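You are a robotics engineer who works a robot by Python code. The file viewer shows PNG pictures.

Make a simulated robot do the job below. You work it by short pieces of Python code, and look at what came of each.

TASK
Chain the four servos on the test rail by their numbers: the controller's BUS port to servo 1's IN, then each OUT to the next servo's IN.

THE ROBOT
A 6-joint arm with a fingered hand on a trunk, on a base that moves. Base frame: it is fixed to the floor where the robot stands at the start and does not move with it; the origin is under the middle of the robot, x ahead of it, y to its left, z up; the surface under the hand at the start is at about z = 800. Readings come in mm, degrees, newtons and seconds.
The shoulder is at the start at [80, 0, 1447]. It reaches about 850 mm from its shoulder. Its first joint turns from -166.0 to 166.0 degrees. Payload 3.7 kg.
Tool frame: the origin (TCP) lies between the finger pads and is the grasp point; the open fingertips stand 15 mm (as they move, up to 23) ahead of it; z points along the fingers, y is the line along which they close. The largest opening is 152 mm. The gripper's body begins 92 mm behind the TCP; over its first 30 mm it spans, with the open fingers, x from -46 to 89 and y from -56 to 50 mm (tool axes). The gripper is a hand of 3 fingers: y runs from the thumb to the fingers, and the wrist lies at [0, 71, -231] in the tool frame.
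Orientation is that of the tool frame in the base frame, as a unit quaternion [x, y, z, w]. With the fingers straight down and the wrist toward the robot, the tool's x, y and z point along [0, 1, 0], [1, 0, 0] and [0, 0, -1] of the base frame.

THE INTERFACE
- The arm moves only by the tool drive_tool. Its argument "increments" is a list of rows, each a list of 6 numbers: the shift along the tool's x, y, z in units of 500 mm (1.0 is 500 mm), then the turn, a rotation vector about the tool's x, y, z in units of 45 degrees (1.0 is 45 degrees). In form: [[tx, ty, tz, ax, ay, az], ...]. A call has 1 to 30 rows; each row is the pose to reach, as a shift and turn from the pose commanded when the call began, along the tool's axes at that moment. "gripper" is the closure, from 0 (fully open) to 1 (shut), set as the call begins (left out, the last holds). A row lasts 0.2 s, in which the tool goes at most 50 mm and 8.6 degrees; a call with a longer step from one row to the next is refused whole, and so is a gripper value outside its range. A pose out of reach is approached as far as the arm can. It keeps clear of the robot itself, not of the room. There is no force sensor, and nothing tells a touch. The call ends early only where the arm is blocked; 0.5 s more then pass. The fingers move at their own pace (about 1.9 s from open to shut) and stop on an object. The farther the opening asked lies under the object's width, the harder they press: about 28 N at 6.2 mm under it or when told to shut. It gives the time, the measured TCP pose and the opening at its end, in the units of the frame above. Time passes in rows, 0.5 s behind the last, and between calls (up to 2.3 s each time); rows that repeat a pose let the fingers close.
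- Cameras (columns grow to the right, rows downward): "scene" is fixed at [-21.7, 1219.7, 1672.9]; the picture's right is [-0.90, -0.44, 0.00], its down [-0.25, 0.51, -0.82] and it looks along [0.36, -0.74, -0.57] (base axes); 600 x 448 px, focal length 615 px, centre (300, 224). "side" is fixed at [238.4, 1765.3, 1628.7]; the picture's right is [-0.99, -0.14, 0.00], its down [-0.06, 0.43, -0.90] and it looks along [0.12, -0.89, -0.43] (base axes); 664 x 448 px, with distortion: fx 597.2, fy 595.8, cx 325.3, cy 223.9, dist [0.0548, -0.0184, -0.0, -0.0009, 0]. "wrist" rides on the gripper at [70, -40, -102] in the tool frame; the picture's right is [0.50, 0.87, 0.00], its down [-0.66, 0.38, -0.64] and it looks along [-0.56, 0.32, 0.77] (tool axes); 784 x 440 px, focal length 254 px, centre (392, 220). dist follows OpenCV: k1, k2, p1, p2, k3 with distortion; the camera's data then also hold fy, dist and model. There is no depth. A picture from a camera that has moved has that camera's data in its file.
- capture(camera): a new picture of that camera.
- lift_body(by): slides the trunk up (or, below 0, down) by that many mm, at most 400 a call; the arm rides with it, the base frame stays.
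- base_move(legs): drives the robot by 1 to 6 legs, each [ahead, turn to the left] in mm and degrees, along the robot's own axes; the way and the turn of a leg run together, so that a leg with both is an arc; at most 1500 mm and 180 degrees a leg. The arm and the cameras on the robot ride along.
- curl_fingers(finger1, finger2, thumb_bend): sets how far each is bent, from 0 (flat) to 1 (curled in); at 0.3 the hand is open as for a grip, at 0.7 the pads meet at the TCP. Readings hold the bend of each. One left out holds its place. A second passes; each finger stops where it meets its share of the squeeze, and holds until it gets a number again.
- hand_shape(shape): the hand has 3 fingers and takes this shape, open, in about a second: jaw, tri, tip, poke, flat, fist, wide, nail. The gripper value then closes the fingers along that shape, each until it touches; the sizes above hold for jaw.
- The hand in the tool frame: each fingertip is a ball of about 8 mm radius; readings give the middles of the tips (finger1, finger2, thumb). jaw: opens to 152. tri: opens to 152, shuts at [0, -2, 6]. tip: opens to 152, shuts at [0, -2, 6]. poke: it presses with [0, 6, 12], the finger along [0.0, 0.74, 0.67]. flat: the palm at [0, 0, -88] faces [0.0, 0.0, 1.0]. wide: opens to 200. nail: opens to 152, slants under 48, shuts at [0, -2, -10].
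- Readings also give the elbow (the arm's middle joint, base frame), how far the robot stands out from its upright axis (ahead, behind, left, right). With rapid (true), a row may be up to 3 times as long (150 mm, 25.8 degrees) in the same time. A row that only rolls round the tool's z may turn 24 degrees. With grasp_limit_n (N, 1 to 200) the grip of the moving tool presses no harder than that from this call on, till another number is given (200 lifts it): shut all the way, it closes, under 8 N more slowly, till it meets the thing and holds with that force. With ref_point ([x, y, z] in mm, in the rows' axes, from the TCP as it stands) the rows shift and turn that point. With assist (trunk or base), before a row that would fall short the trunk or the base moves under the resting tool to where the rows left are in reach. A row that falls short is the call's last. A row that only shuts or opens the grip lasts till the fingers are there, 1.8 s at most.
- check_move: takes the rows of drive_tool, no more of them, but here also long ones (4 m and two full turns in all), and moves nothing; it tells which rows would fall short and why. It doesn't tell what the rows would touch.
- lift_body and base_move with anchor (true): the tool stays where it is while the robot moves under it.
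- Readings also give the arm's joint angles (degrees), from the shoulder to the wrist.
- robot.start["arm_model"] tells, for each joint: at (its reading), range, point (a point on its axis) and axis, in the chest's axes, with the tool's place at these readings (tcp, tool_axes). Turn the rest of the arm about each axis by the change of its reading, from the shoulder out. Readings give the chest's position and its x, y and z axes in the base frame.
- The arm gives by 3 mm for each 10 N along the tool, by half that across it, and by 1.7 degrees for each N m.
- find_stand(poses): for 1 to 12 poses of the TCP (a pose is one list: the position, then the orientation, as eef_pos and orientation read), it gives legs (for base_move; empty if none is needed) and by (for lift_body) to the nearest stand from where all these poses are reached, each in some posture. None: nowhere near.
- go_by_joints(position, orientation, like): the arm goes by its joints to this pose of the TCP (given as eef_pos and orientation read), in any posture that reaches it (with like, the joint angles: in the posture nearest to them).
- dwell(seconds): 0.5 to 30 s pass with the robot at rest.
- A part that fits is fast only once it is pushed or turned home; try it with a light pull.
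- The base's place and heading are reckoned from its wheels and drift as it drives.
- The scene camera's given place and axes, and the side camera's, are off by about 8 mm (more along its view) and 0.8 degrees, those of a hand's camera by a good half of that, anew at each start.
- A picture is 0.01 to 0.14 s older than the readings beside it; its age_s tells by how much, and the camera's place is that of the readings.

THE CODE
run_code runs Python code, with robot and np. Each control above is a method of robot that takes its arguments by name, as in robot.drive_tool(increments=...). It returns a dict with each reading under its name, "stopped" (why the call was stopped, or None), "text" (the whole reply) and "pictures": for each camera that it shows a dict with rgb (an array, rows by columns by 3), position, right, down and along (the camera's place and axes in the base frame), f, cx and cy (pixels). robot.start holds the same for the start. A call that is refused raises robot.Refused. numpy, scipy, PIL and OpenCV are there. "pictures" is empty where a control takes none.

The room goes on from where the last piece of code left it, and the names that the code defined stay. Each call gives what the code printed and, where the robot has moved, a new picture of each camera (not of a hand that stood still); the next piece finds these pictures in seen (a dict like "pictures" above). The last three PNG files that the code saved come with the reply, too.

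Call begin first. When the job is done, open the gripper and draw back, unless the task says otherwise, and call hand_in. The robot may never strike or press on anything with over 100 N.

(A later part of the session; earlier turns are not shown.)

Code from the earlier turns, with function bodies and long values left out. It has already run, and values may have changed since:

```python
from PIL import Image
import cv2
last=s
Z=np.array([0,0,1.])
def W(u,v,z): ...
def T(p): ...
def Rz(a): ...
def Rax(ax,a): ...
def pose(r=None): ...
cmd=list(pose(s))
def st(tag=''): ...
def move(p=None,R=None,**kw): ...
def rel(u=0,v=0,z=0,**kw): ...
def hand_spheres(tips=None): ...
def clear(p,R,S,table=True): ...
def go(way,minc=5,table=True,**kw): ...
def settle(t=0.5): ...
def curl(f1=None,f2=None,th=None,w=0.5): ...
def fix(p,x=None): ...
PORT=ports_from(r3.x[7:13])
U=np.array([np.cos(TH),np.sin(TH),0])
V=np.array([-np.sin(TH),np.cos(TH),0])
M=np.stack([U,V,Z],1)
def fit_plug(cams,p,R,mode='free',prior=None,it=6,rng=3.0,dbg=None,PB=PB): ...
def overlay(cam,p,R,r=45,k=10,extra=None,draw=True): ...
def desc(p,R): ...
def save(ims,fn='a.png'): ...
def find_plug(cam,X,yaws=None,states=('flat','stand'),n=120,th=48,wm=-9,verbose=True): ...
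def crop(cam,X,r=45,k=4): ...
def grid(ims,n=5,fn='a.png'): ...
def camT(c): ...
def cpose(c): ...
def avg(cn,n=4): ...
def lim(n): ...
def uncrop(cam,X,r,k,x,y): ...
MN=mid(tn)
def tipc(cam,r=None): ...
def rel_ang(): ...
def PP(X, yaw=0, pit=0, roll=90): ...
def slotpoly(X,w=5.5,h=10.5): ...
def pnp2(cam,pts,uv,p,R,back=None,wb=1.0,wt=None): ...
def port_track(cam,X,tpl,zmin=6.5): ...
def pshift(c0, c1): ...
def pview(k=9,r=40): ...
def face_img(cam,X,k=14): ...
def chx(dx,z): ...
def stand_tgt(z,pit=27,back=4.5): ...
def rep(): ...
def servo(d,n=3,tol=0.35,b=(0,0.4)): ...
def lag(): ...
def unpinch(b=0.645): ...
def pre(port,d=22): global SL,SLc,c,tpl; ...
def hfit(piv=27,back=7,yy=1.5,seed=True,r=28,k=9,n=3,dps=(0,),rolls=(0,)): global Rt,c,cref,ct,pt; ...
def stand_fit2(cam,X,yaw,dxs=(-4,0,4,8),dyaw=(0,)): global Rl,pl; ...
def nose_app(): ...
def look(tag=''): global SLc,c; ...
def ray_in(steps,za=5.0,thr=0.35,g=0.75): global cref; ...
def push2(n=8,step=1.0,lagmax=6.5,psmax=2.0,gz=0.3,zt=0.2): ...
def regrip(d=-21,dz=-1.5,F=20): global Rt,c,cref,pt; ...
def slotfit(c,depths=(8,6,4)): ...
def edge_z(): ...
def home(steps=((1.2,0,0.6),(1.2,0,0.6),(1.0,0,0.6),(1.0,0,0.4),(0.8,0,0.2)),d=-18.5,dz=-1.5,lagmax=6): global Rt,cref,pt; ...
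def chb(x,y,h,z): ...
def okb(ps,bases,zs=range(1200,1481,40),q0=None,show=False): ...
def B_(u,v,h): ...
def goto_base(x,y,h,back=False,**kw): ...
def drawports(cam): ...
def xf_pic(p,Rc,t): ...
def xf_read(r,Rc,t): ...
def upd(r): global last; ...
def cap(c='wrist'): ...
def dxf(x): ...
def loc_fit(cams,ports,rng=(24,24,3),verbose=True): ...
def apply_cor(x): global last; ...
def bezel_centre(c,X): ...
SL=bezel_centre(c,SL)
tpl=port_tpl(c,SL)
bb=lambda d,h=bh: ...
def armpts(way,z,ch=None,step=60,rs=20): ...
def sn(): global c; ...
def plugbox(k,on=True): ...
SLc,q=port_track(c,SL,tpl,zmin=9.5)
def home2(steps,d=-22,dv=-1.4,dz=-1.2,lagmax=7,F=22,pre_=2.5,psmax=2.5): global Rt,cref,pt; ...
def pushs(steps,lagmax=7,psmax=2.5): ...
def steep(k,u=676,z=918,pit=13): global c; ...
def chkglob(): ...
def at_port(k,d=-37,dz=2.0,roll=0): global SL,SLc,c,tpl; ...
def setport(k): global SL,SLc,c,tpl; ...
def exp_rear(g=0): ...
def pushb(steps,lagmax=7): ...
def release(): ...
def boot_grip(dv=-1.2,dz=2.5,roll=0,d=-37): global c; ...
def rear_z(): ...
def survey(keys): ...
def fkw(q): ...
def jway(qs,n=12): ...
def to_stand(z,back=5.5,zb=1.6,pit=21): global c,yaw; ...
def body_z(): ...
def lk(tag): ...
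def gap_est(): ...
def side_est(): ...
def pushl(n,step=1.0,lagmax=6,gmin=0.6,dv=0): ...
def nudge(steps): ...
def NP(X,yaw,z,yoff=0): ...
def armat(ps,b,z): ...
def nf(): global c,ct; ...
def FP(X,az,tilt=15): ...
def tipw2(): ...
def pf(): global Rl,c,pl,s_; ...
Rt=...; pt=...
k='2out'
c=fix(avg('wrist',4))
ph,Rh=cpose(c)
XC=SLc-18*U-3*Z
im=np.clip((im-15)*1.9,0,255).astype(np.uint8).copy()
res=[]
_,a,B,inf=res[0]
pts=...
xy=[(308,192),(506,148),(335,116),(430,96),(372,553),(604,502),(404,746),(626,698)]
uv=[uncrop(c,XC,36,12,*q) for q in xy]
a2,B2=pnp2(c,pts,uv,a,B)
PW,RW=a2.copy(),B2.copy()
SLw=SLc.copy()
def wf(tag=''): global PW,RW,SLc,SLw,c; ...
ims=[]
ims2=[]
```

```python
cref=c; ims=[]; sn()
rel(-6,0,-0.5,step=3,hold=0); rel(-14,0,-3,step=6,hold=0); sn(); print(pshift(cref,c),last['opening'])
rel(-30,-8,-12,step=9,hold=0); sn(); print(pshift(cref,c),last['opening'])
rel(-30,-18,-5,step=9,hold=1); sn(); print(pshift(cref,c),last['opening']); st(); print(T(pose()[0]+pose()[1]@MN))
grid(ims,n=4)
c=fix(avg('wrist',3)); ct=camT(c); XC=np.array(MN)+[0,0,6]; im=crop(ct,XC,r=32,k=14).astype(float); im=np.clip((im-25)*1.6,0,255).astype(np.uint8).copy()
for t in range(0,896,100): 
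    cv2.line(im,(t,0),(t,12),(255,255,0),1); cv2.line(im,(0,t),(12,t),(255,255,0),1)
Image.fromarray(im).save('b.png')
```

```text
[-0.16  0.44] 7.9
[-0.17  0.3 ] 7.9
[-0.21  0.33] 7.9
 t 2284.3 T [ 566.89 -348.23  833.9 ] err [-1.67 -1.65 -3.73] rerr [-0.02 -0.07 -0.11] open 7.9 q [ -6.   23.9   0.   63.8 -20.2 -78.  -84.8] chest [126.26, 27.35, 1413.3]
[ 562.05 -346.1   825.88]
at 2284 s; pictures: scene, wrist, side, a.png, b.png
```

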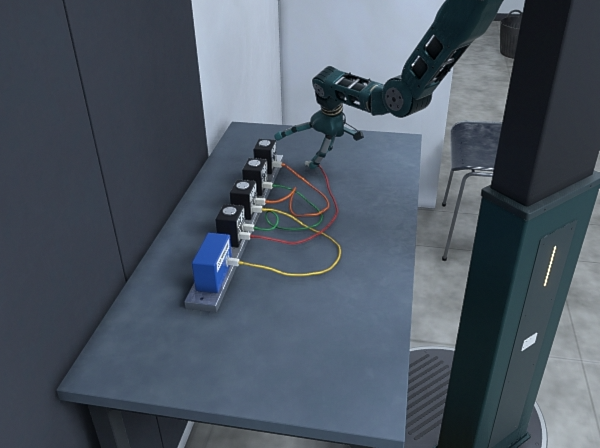

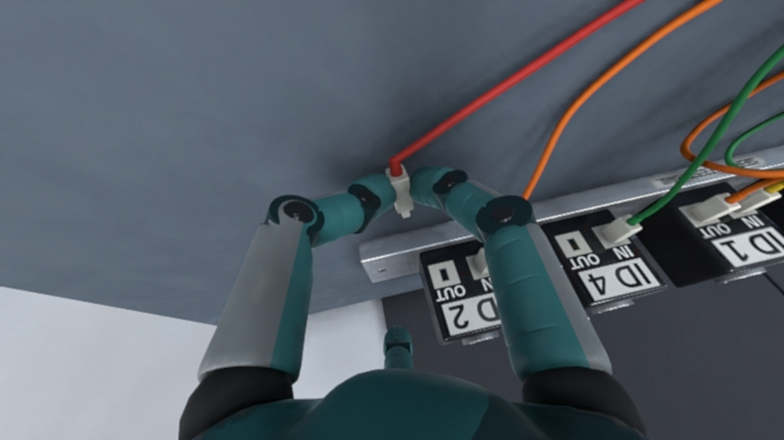

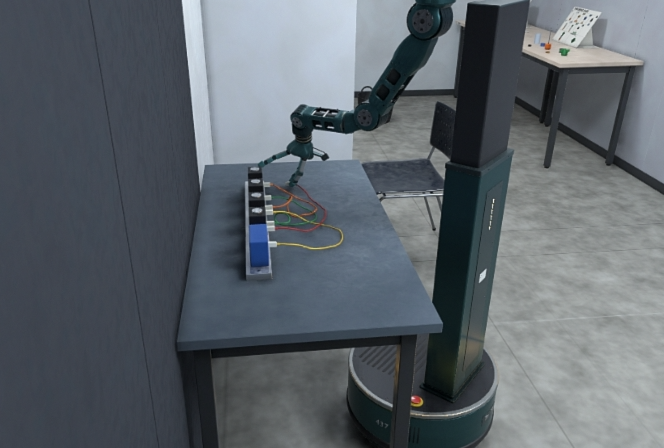

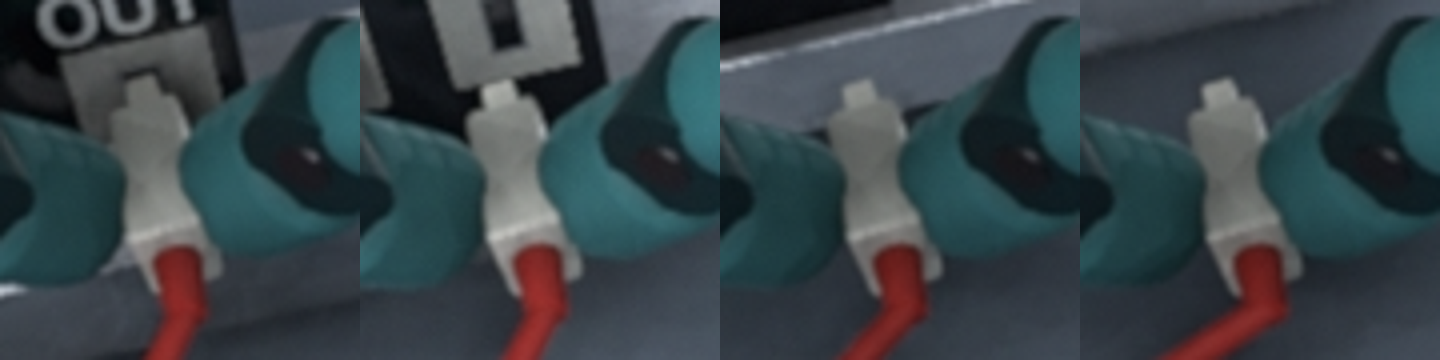

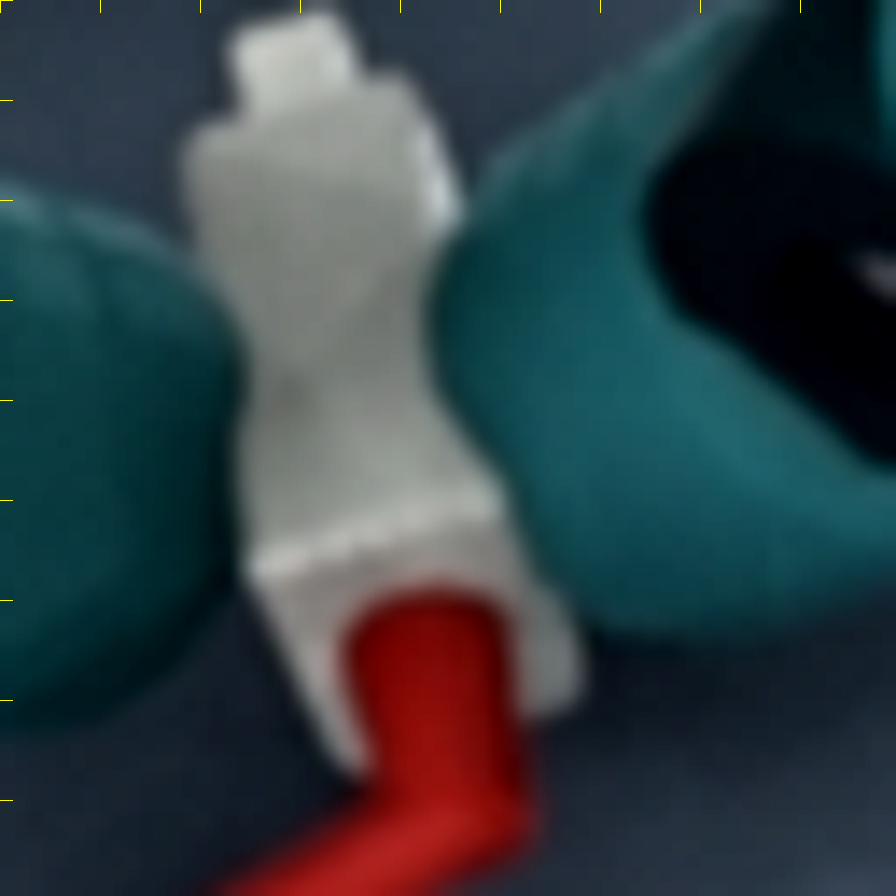

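```python
pts=[(11.8,6.8,-4.95),(11.8,6.8,4.95),(19.8,4.8,-2.45),(19.8,4.8,2.45),(-11.8,6.8,-4.95),(-11.8,6.8,4.95),(-11.8,-6.8,-4.95),(-11.8,-6.8,4.95)]
xy=[(178,140),(405,68),(222,36),(335,4),(243,575),(507,497),(342,784),(594,705)]
uv=[uncrop(ct,XC,32,14,*q) for q in xy]
pt,Rt=pnp2(ct,pts,uv,pt,Rt); print(pt.round(1),rel_ang(),((np.array(last['fingertips'])[[0,2]]-pt)@Rt).round(1).tolist())
ph,Rh=cpose(c); print(desc(Rh@pt+ph,Rh@Rt))
save([overlay(ct,pt,Rt,r=32,k=10)])
S=hand_spheres()
for ro in (90,85,80):
    p,R=PP(W(555,-362,818),yaw=-22,pit=10,roll=ro); C=(S[:,:3]@R.T+p)@M; print(ro,clear(p,R,S),T(p+R@MN).round(1),(np.array(last['fingertips'])@R.T+p)[:,2].round(1))
```

```text
res [ 0.1 -0.1  0.1 -0.2 -0.2  0.2  0.2  0.3 -0.2  0.1  0.2  0.2 -0.4 -0.   0.3 -0.4]
[ 5.7 -0.5 14.2] [10.2 11.6 73.8] [[-0.9, 6.9, -9.9], [-3.4, 5.4, 13.2]]
(array([ 568.07, -342.85,  820.28]), array([ 2.72, 11.49, 85.78]))
90 (12.428783152147844, 'table') [ 530.5 -356.   820.7] [821.2 874.3 819.2]
85 (13.507209511068481, 'table') [ 530.7 -355.4  821. ] [820.3 876.9 820.3]
80 (12.582320249734153, 'table') [ 530.9 -354.7  821.2] [819.4 879.3 821.4]
at 2284 s; pictures: a.png
```

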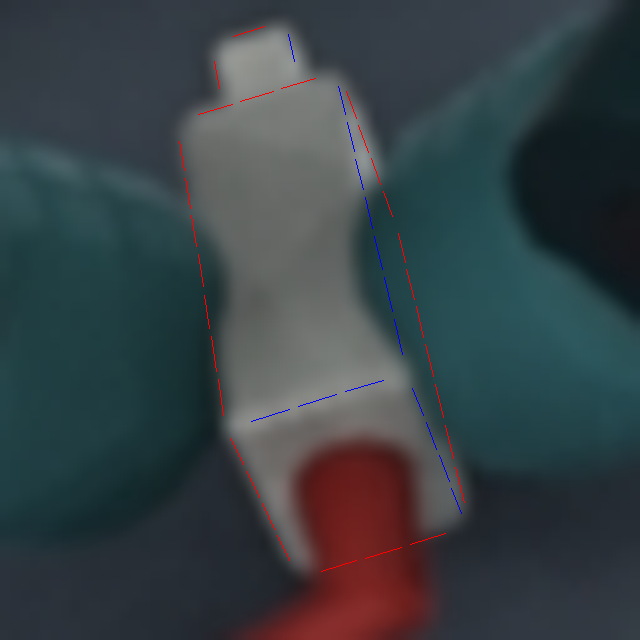

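```python
cref=c; ims=[]
go([PP(W(555,-362,820),yaw=-22,pit=11,roll=90)],table=False,step=7,rstep=3); settle(); sn()
def pz(): return ((pose()[0]+pose()[1]@MN)[2]+(cpose(c)[0]+cpose(c)[1]@MN)[2])/2
print(pz(),lag())
for i in range(6):
    d=813.0-pz()
    if d>-0.6: break
    rel(0,0,max(d*0.8,-2.5),hold=2); sn(); print(round(pz(),1),lag(),pshift(cref,c).round(1),last['opening'])
grid(ims,n=4)
```

```text
819.6149038597313 [-0.8  1.2 -1.8]
816.4 [-0.2  0.7 -3.2] [ 0.1 -0. ] 7.9
814.6 [-0.7 -0.9 -2. ] [0.1 0.2] 7.4
813.8 [-0.4 -0.5 -1.5] [0.5 1.3] 7.3
812.5 [-1.8 -0.6 -2.9] [1.7 2.8] 7.4
at 2290 s; pictures: scene, wrist, side, a.png
```

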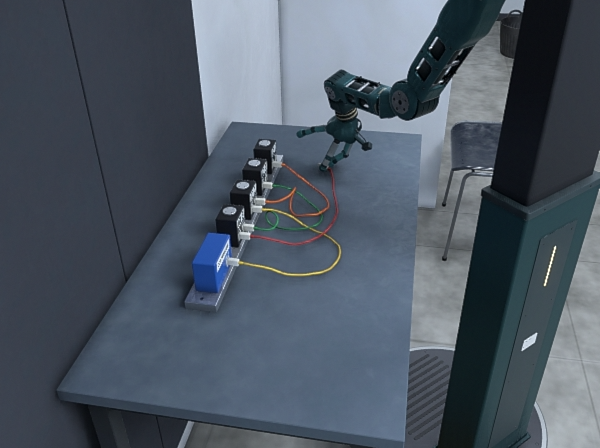

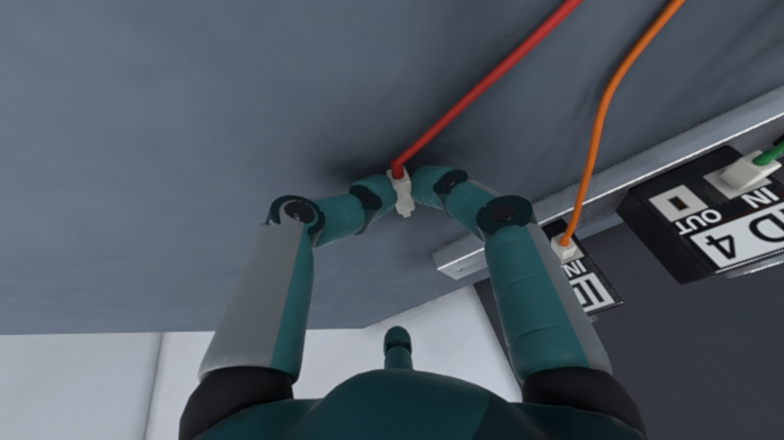

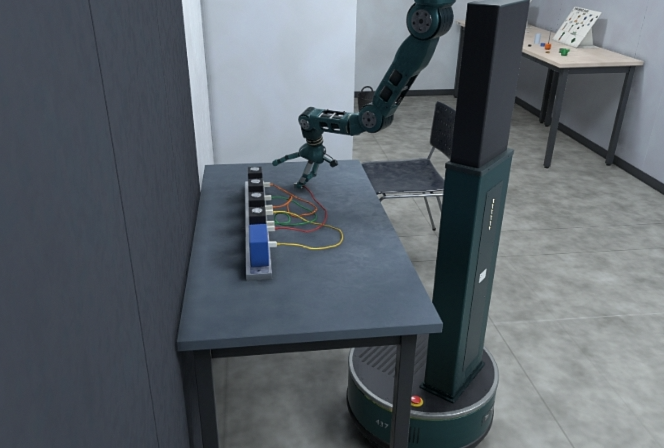

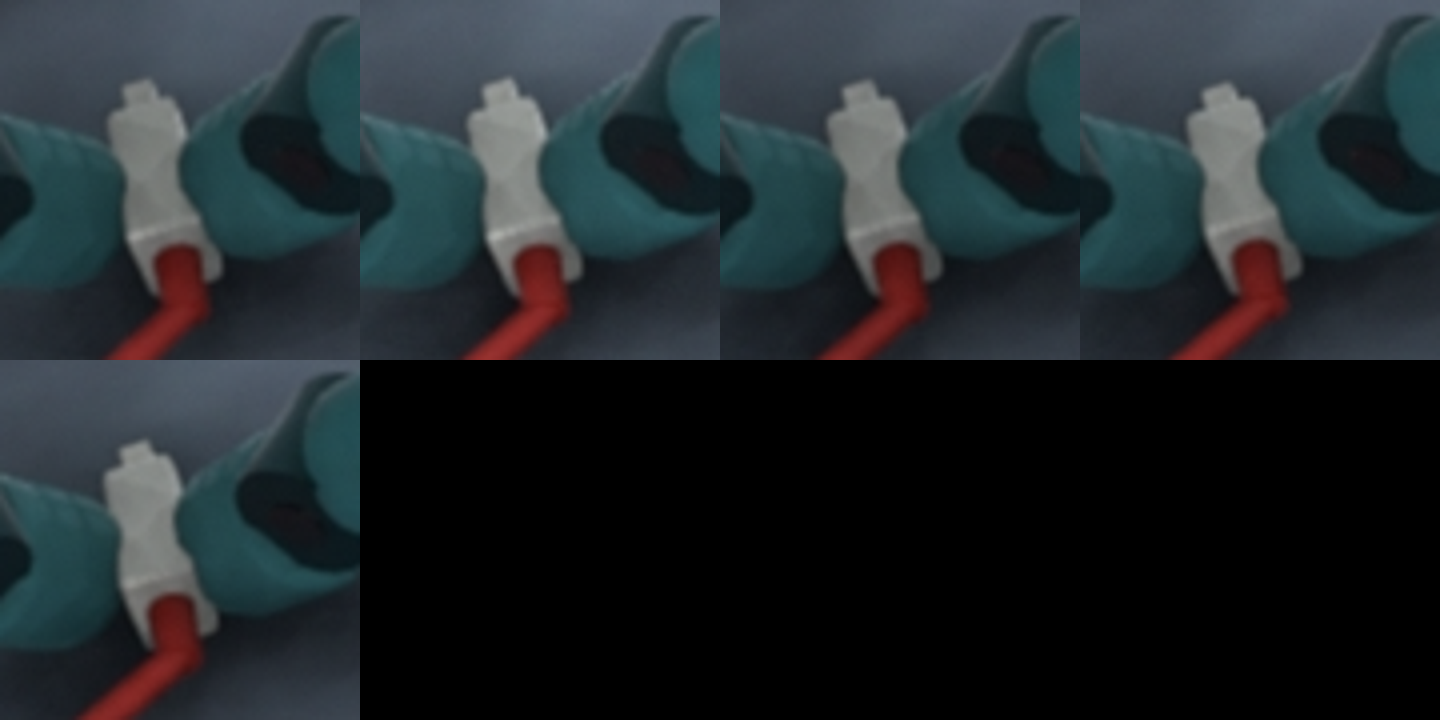

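```python
ims=[]
unpinch(0.652); sn(); print(lag())
rel(0,0,14,step=5,hold=2); sn()
c=fix(avg('wrist',2)); X=W(555,-362,806)-Rz(-22)@U*20; pl,Rl,s_=find_plug(c,X,yaws=np.arange(-40,0,3),states=('stand','flat'))
grid(ims,n=2,fn='b.png'); save([overlay(c,pl,Rl,r=45,k=7)])
```

```text
bend [0.63, 0.0, 0.66] tips [[17.3, 9.5, 8.9], [-99.6, 57.7, -12.7], [-0.3, -15.0, 6.0]]
bend [0.65, 0.0, 0.65] tips [[15.1, 9.4, 5.9], [-99.6, 57.7, -12.7], [-0.3, -18.5, 6.3]]
[-1.3 -1.3 -1.1]
stand [('stand', 0.84), ('flat', 0.78)] [ 534.4  -356.46  805.8 ] [-26.91   0.    90.  ] 26 0.28
at 2295 s; pictures: scene, wrist, side, b.png, a.png
```

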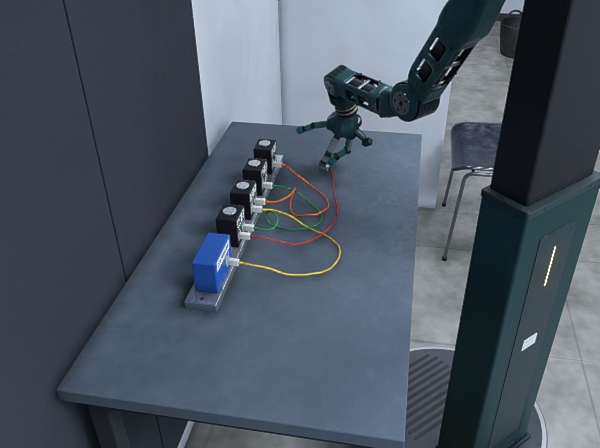

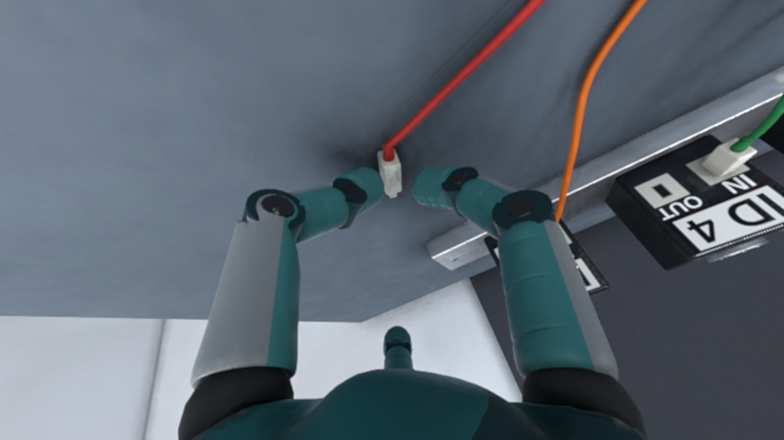

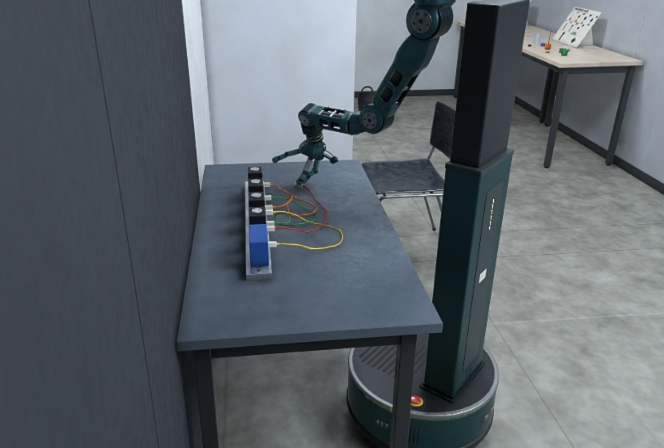

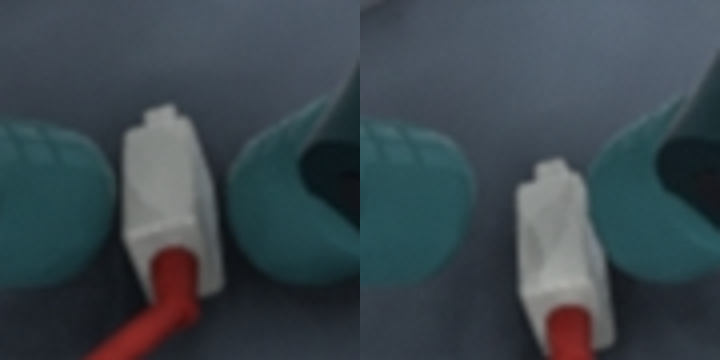

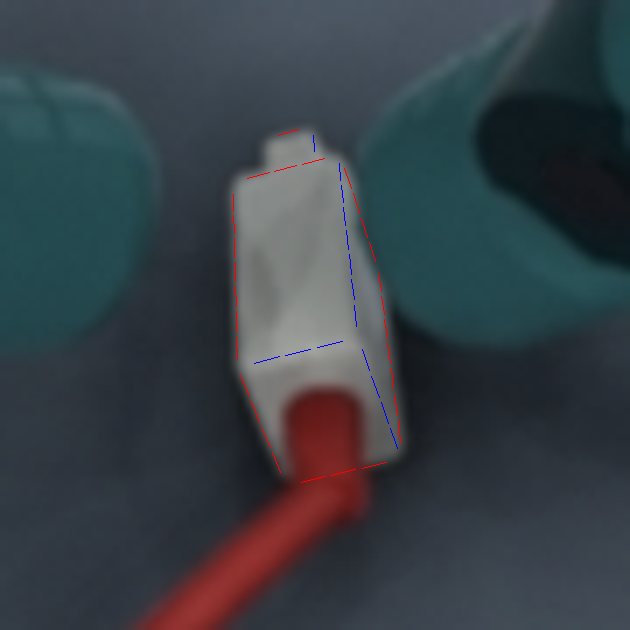

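```python
yaw=desc(pl,Rl)[1][0]
rel(0,0,8,step=5,hold=0); go([stand_tgt(836,21,5.5)],step=6,rstep=3); settle(); c=fix(avg('wrist',2)); yaw=stand_fit2(c,pl,yaw,dxs=(-2,0,2)); rep()
ims=[to_stand(825,back=5.8,zb=1.0),to_stand(814.5,back=5.8,zb=1.0)]; print(pz()); save(ims)
```

```text
stand_fit2 [ 534.2 -356.5  805.8] -26.6 29 0.33
tips in plug [[-5.1, 27.6, -13.9], [-5.9, 27.1, 18.0]] final mid [-4.4 27.9  1.8]
stand_fit2 [ 535.5 -357.5  805.8] -26.9 25 0.32
tips in plug [[-9.8, 17.4, -14.5], [-10.2, 16.9, 17.3]] final mid [-8.9 17.7  1.2]
[-0.9  0.1 -2.8]
stand_fit2 [ 534.  -357.4  805.8] -26.7 27 0.32
tips in plug [[-5.3, 6.1, -14.6], [-6.1, 5.6, 17.2]] final mid [-4.6  6.3  1.1]
[-0.1 -0.  -2. ]
812.3176328227985
at 2300 s; pictures: scene, wrist, side, a.png
```

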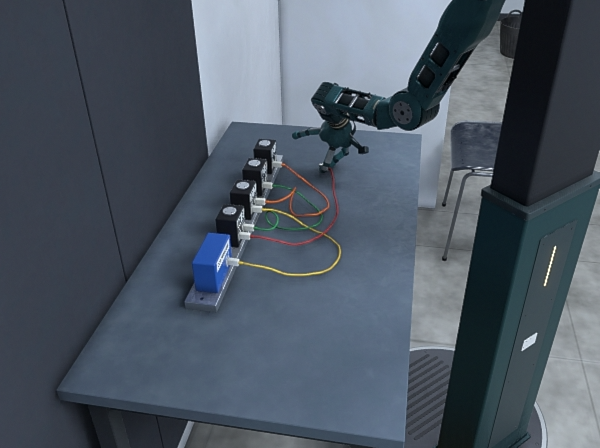

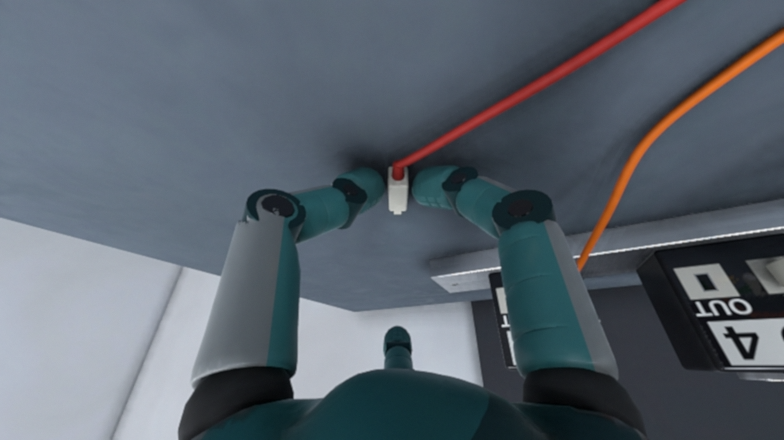

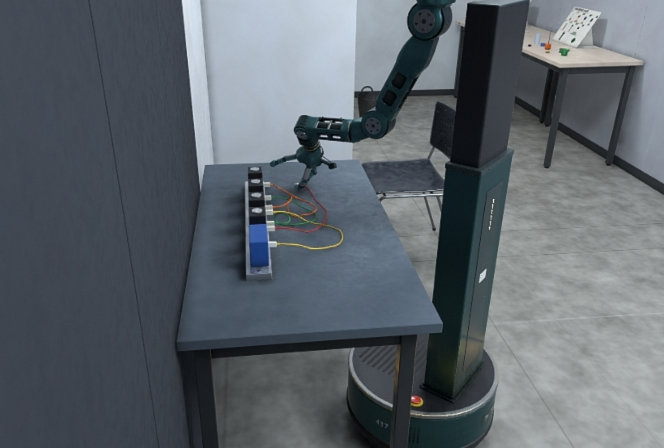

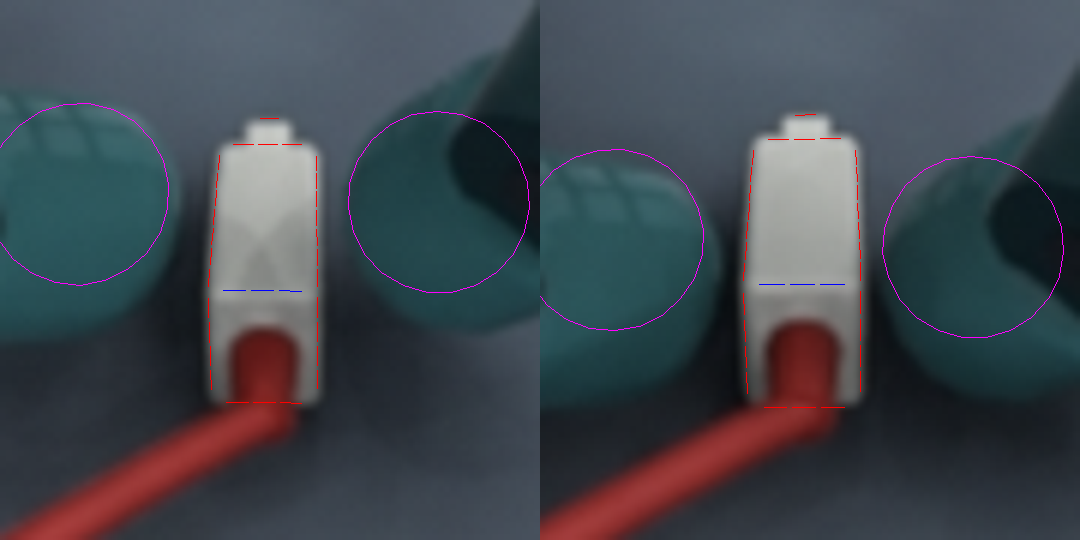

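```python
ims=[]
move(cmd[0]-Rl[:,0]*0.7-Z*2.4,hold=3); sn(); yaw=stand_fit2(c,pl,yaw,dxs=(-2,0,2)); rep(); print(lag(),pz())
lim(7); curl(0.70,None,0.684); sn(); print(last['opening'],lag(),pz())
lim(14); curl(0.76,None,0.684); sn(); print(last['opening'],lag(),pz())
grid(ims,n=4)
```

```text
stand_fit2 [ 533.9 -357.6  805.8] -27.0 24 0.24
tips in plug [[-5.5, 4.9, -13.9], [-5.6, 5.7, 16.4]] final mid [-4.7  5.2  1.8]
[-1.3 -2.  -0.9] 811.0927592432545
bend [0.67, 0.0, 0.67] tips [[10.4, 5.7, 7.9], [-99.6, 57.7, -12.7], [0.5, -14.3, 5.6]]
8.7 [-1.1  0.9 -1.8] 810.5094084590457
bend [0.68, 0.0, 0.68] tips [[10.2, 5.8, 7.0], [-99.6, 57.7, -12.7], [0.0, -12.3, 6.1]]
6.7 [-1.3 -0.9  0. ] 811.3147558939488
at 2306 s; pictures: scene, wrist, side, a.png
```

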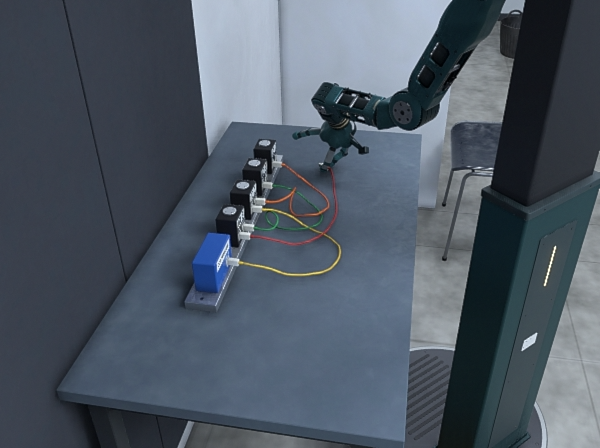

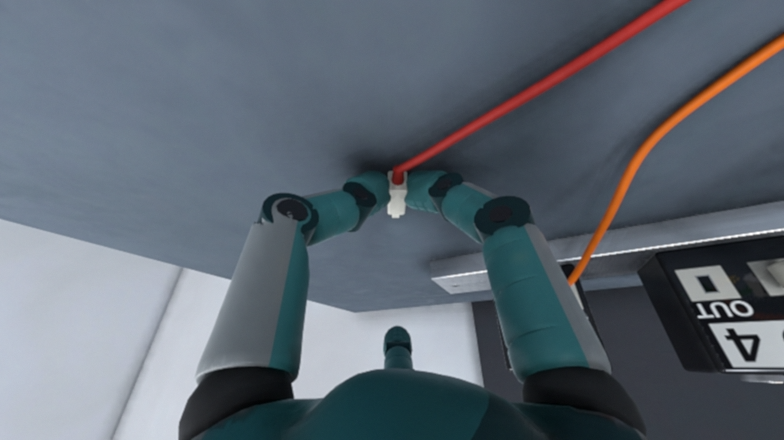

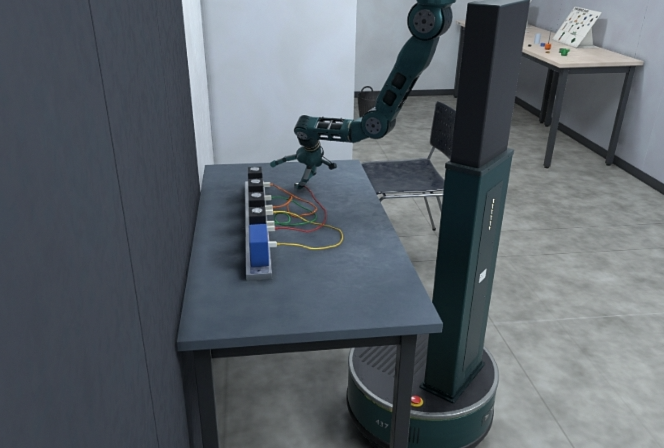

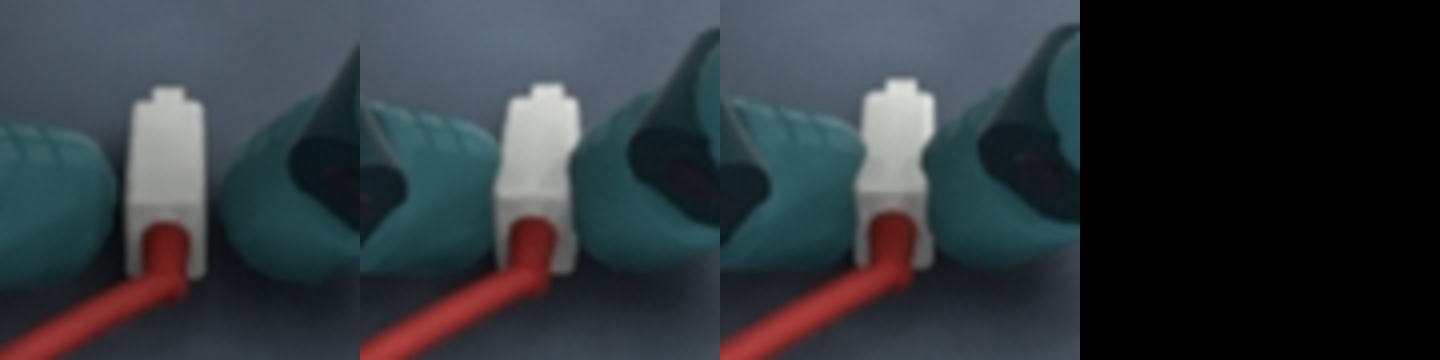

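```python
ims=[]; sn(); cref=c
rel(0,0,4,step=2,hold=2); sn(); print(last['opening'],pshift(cref,c).round(2),pz(),last['bend']); cref=c
rel(0,0,3,step=2,hold=2); sn(); print(last['opening'],pshift(cref,c).round(2),pz(),last['bend'])
settle(2); sn(); print(last['opening'],pshift(cref,c).round(2),pz(),last['bend'])
settle(2); sn(); print(last['opening'],pshift(cref,c).round(2),pz(),last['bend'])
grid(ims,n=5)
```

```text
6.7 [-0.   -0.29] 813.5625138449699 [0.68, 0.0, 0.68]
6.7 [-0.05 -0.2 ] 817.1468820272121 [0.68, 0.0, 0.68]
6.7 [-0.05 -0.24] 817.1728902392601 [0.68, 0.0, 0.68]
6.7 [-0.05 -0.24] 817.1226021227089 [0.68, 0.0, 0.68]
at 2312 s; pictures: scene, wrist, side, a.png
```

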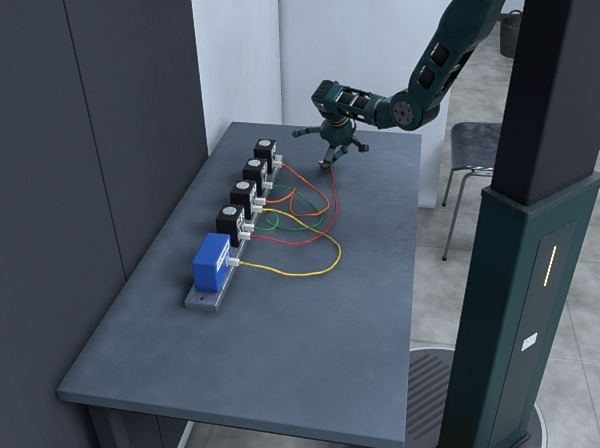

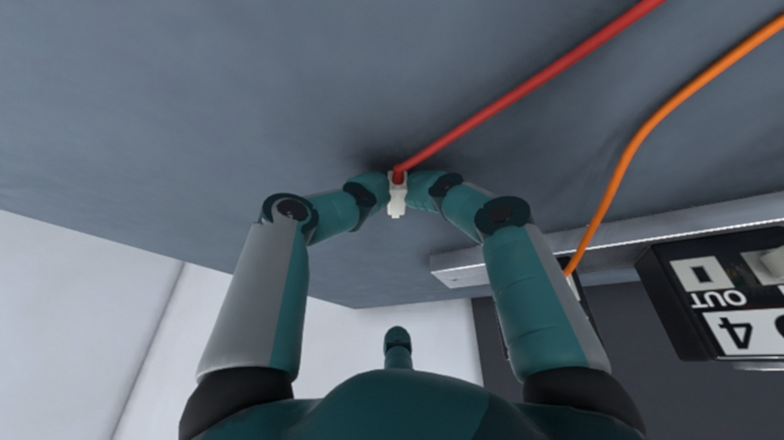

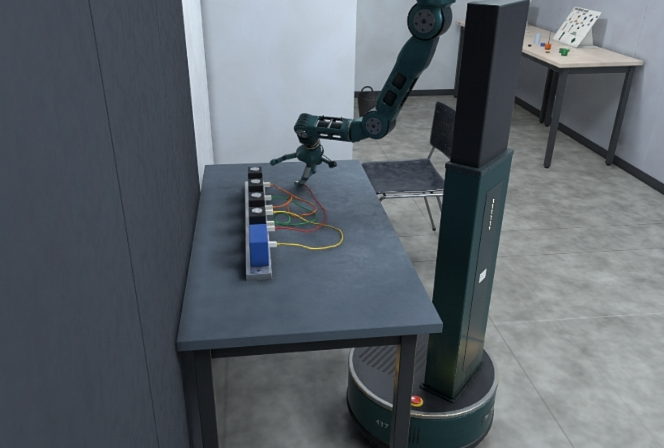

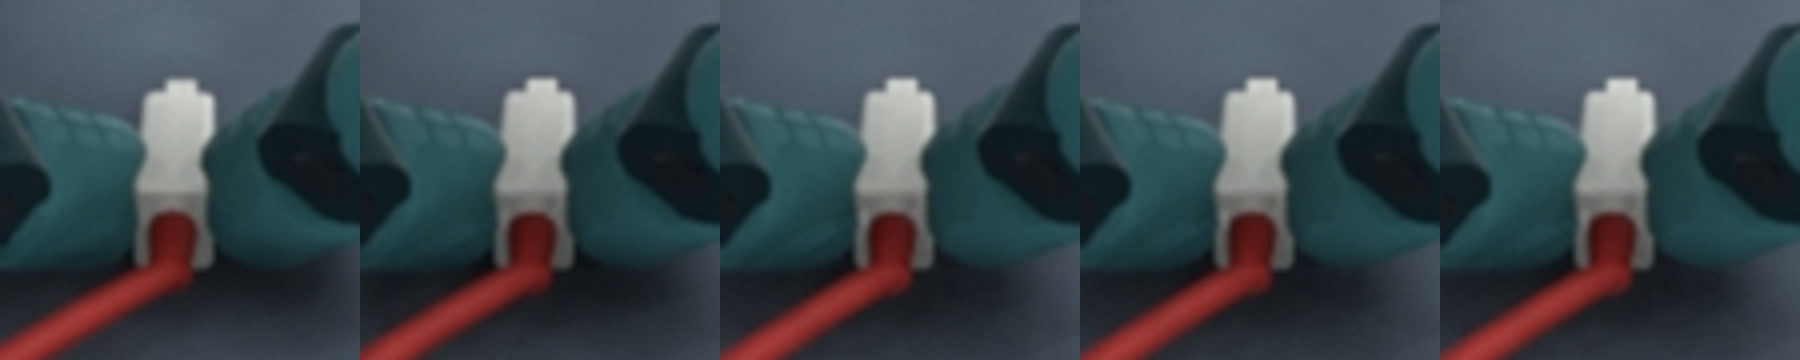

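```python
im=hfit(piv=21,back=5.0,yy=3.5,dps=(-6,0,6),rolls=(0,),n=4); save([im])
ct=camT(c); XC=pt.copy(); im=crop(ct,XC,r=28,k=16).astype(float); im=np.clip((im-30)*1.4,0,255).astype(np.uint8).copy()
for t in range(0,896,100): 
    cv2.line(im,(t,0),(t,12),(255,255,0),1); cv2.line(im,(0,t),(12,t),(255,255,0),1)
Image.fromarray(im).save('b.png')
S=hand_spheres(); print([clear(*PP(PORT[k]+d*U),S) for d in (-38,-22,-5,3,6)])
```

```text
13.9 [ 2.9 -1.3 13. ] [-0.4  2.3 90.4] {'n': {'s': 9, 'f': 4, 'n': 3, 'r': 5}, 'rms': 0.33}
   13.9 [ 2.9 -1.3 13. ] [-0.4  2.3 90.4] {'n': {'s': 9, 'f': 4, 'n': 3, 'r': 5}, 'rms': 0.33}
   13.9 [ 2.9 -1.3 13. ] [-0.4  2.3 90.4] {'n': {'s': 9, 'f': 4, 'n': 3, 'r': 5}, 'rms': 0.33}
   13.9 [ 2.9 -1.3 13. ] [-0.4  2.3 90.4] {'n': {'s': 9, 'f': 4, 'n': 3, 'r': 5}, 'rms': 0.33}
hfit [ 2.9 -1.3 13. ] [-0.4  2.3 90.4] {'n': {'s': 9, 'f': 4, 'n': 3, 'r': 5}, 'rms': 0.33} tips [[-4.7, 4.6, -9.8], [-5.0, 5.6, 11.0]]
[(3.5465552979564414, 'h2'), (7.614785024667125, 'c2in'), (6.824296967324438, 'c2in'), (4.097509227551196, 'p2in'), (3.006989353982741, 'p2in')]
at 2312 s; pictures: a.png, b.png
```

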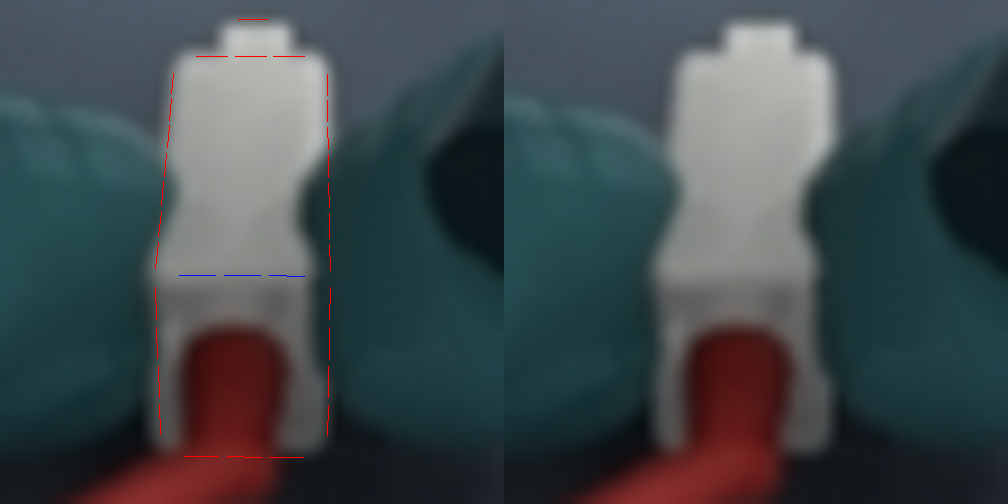

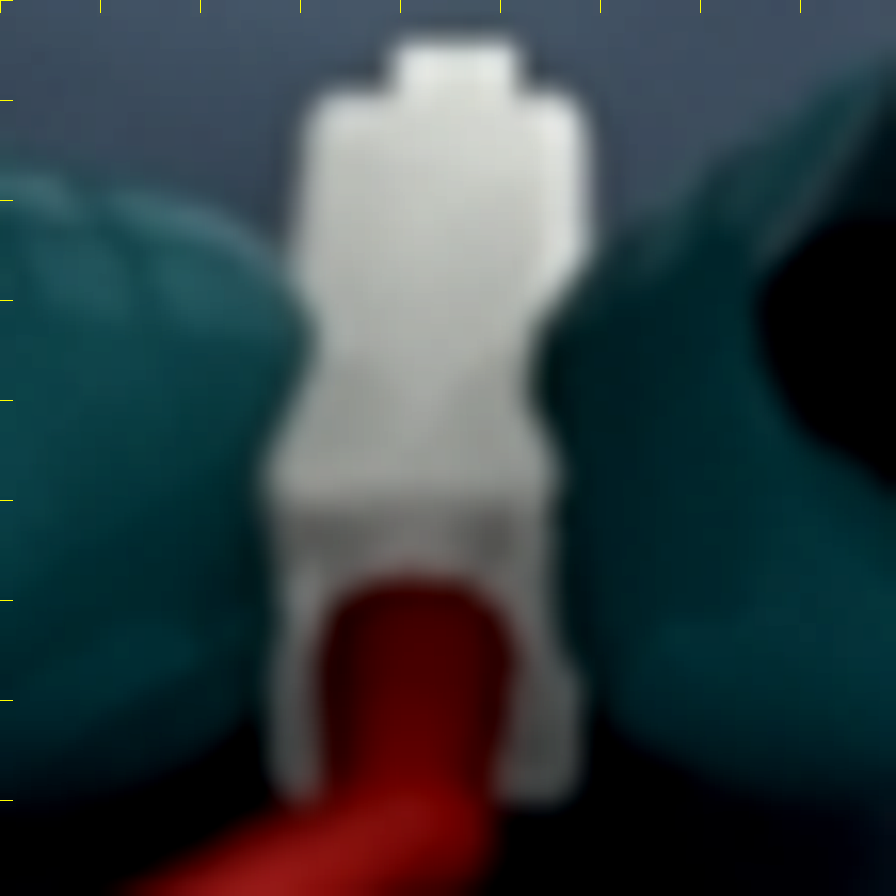

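```python
pts=[(11.8,6.8,-4.95),(11.8,6.8,4.95),(19.8,4.8,-2.45),(19.8,4.8,2.45),(-11.8,-6.8,-4.95),(-11.8,-6.8,4.95),(-11.8,6.8,-4.95),(-11.8,6.7,0)]
xy=[(308,92),(588,92),(390,36),(520,36),(268,808),(582,806),(262,488),(422,489)]
uv=[uncrop(ct,XC,28,16,*q) for q in xy]
pt,Rt=pnp2(ct,pts,uv,pt,Rt,back=5.0,wt=[1,1,1,1,1,1,0.8,0.6]); print(pt.round(1),rel_ang(),((np.array(last['fingertips'])[[0,2]]-pt)@Rt).round(1).tolist()); cref=c
go([PP(W(562,-360,835),yaw=-20),PP(PORT[k]-80*U-24*V+14*Z,yaw=-6),PP(PORT[k]-55*U-8*V+13*Z)],step=8,rstep=3,table=False); c=fix(cap()); print(pshift(cref,c))
pre(k); servo(10,1); i1=pview(k=7); servo(5,1,b=(0,1.6))
e,ap,sl,ps,im=look('at5'); save([i1,pview(k=7)]); save([im],'b.png')
```

```text
res [-0.3 -0.2  0.4 -0.3 -0.1  0.3  0.1  0.2 -0.7 -0.1  0.5 -0.4 -0.   0.4  0.1  0.2  0.2]
[ 3.2 -1.3 12.3] [-1.4  1.8 89.8] [[-4.4, 4.1, -9.5], [-4.4, 4.8, 11.3]]
[-0.02  0.04]
slot [ 667.82 -317.11  843.11] tip [ 642.53 -319.09  843.26] [-17.7, 24.3, 0.0, 66.4, -31.4, -77.5, -78.3]
servo 10 tip-slot [-25.29  -1.98   0.15] q 0.07 slot [ 667.8 -317.1  843.1] lag [-2.  -2.2 -1.8] pshift [-0.04 -0.09]
servo 5 tip-slot [-8.22 -0.09 -2.24] q 0.21 slot [ 667.8 -317.7  845.1] lag [-0.3 -2.7 -2.5] pshift [-0.04 -0.07]
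at5 tip [-5.2  0.2  1. ] app [0.46 2.62] lag [-1.3 -1.5 -2.3] ps [-0.03 -0.08]
at 2318 s; pictures: scene, wrist, side, a.png, b.png
```

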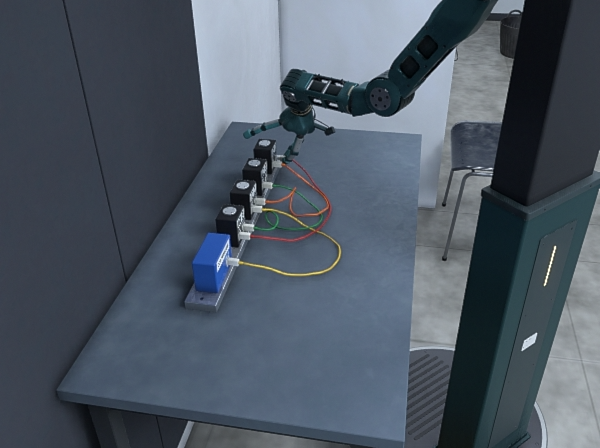

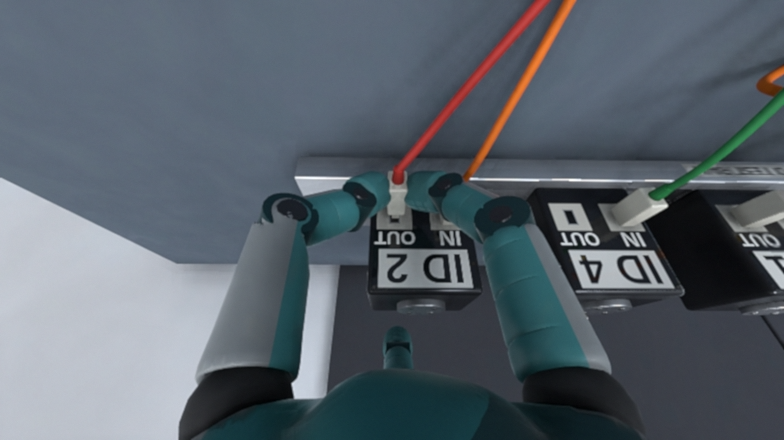

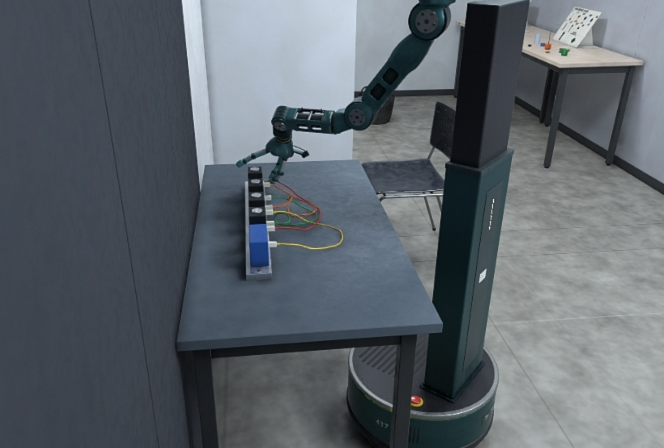

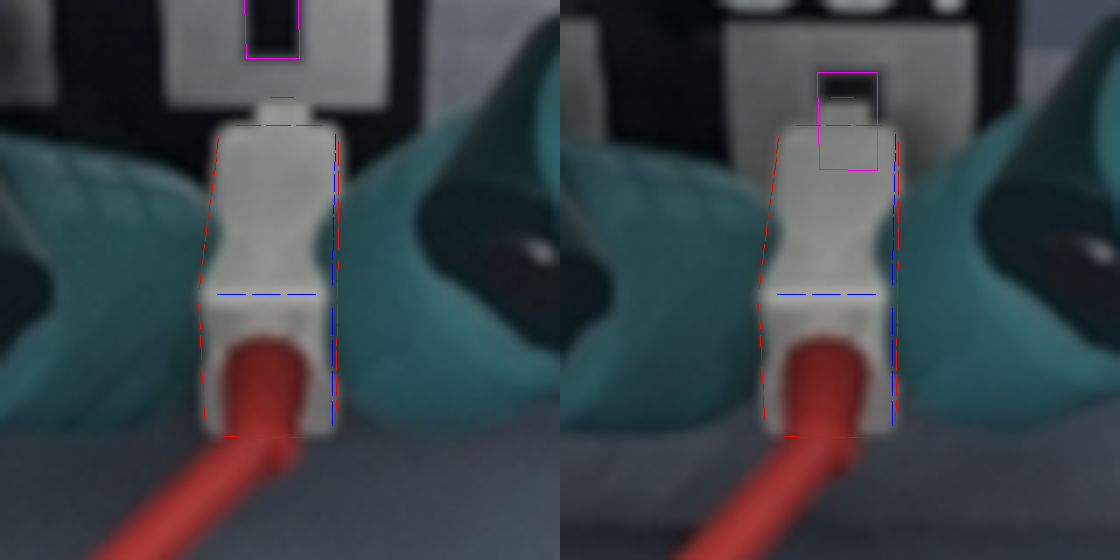

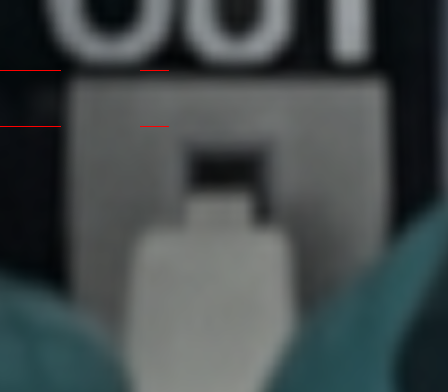

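```python
ims=ray_in([(0.6,4.2),(0.8,4.8),(0.9,5.0),(0.8,5.1),(0.7,5.1)],thr=0.45,g=0.55); grid(ims,n=3)
```

```text
start tip [-5.2  0.2  1. ] app [0.46 2.62] lag [-1.3 -1.5 -2.3] ps [-0.03 -0.08]
du 0.6 tip [-4.5 -0.5  1.2] app [-0.31  3.21] lag [-0.7 -1.7 -3.7] ps [-0.02  0.02]
du 0.8 tip [-5.7 -0.4  2.7] app [-0.19  4.07] lag [-2.  -1.4 -2.4] ps [0.02 0.09]
du 0.9 tip [-3.5 -0.2  2.9] app [-0.01  5.55] lag [-1.6 -1.4 -1.6] ps [-0.    0.13]
du 0.8 tip [-2.4 -0.   1.8] app [0.08 5.05] lag [-0.7 -2.1 -2.4] ps [-0.02  0.06]
du 0.7 tip [-2.5 -0.   1.8] app [0.12 5.01] lag [-1.5 -2.  -2. ] ps [-0.03  0.09]
at 2322 s; pictures: scene, wrist, side, a.png
```

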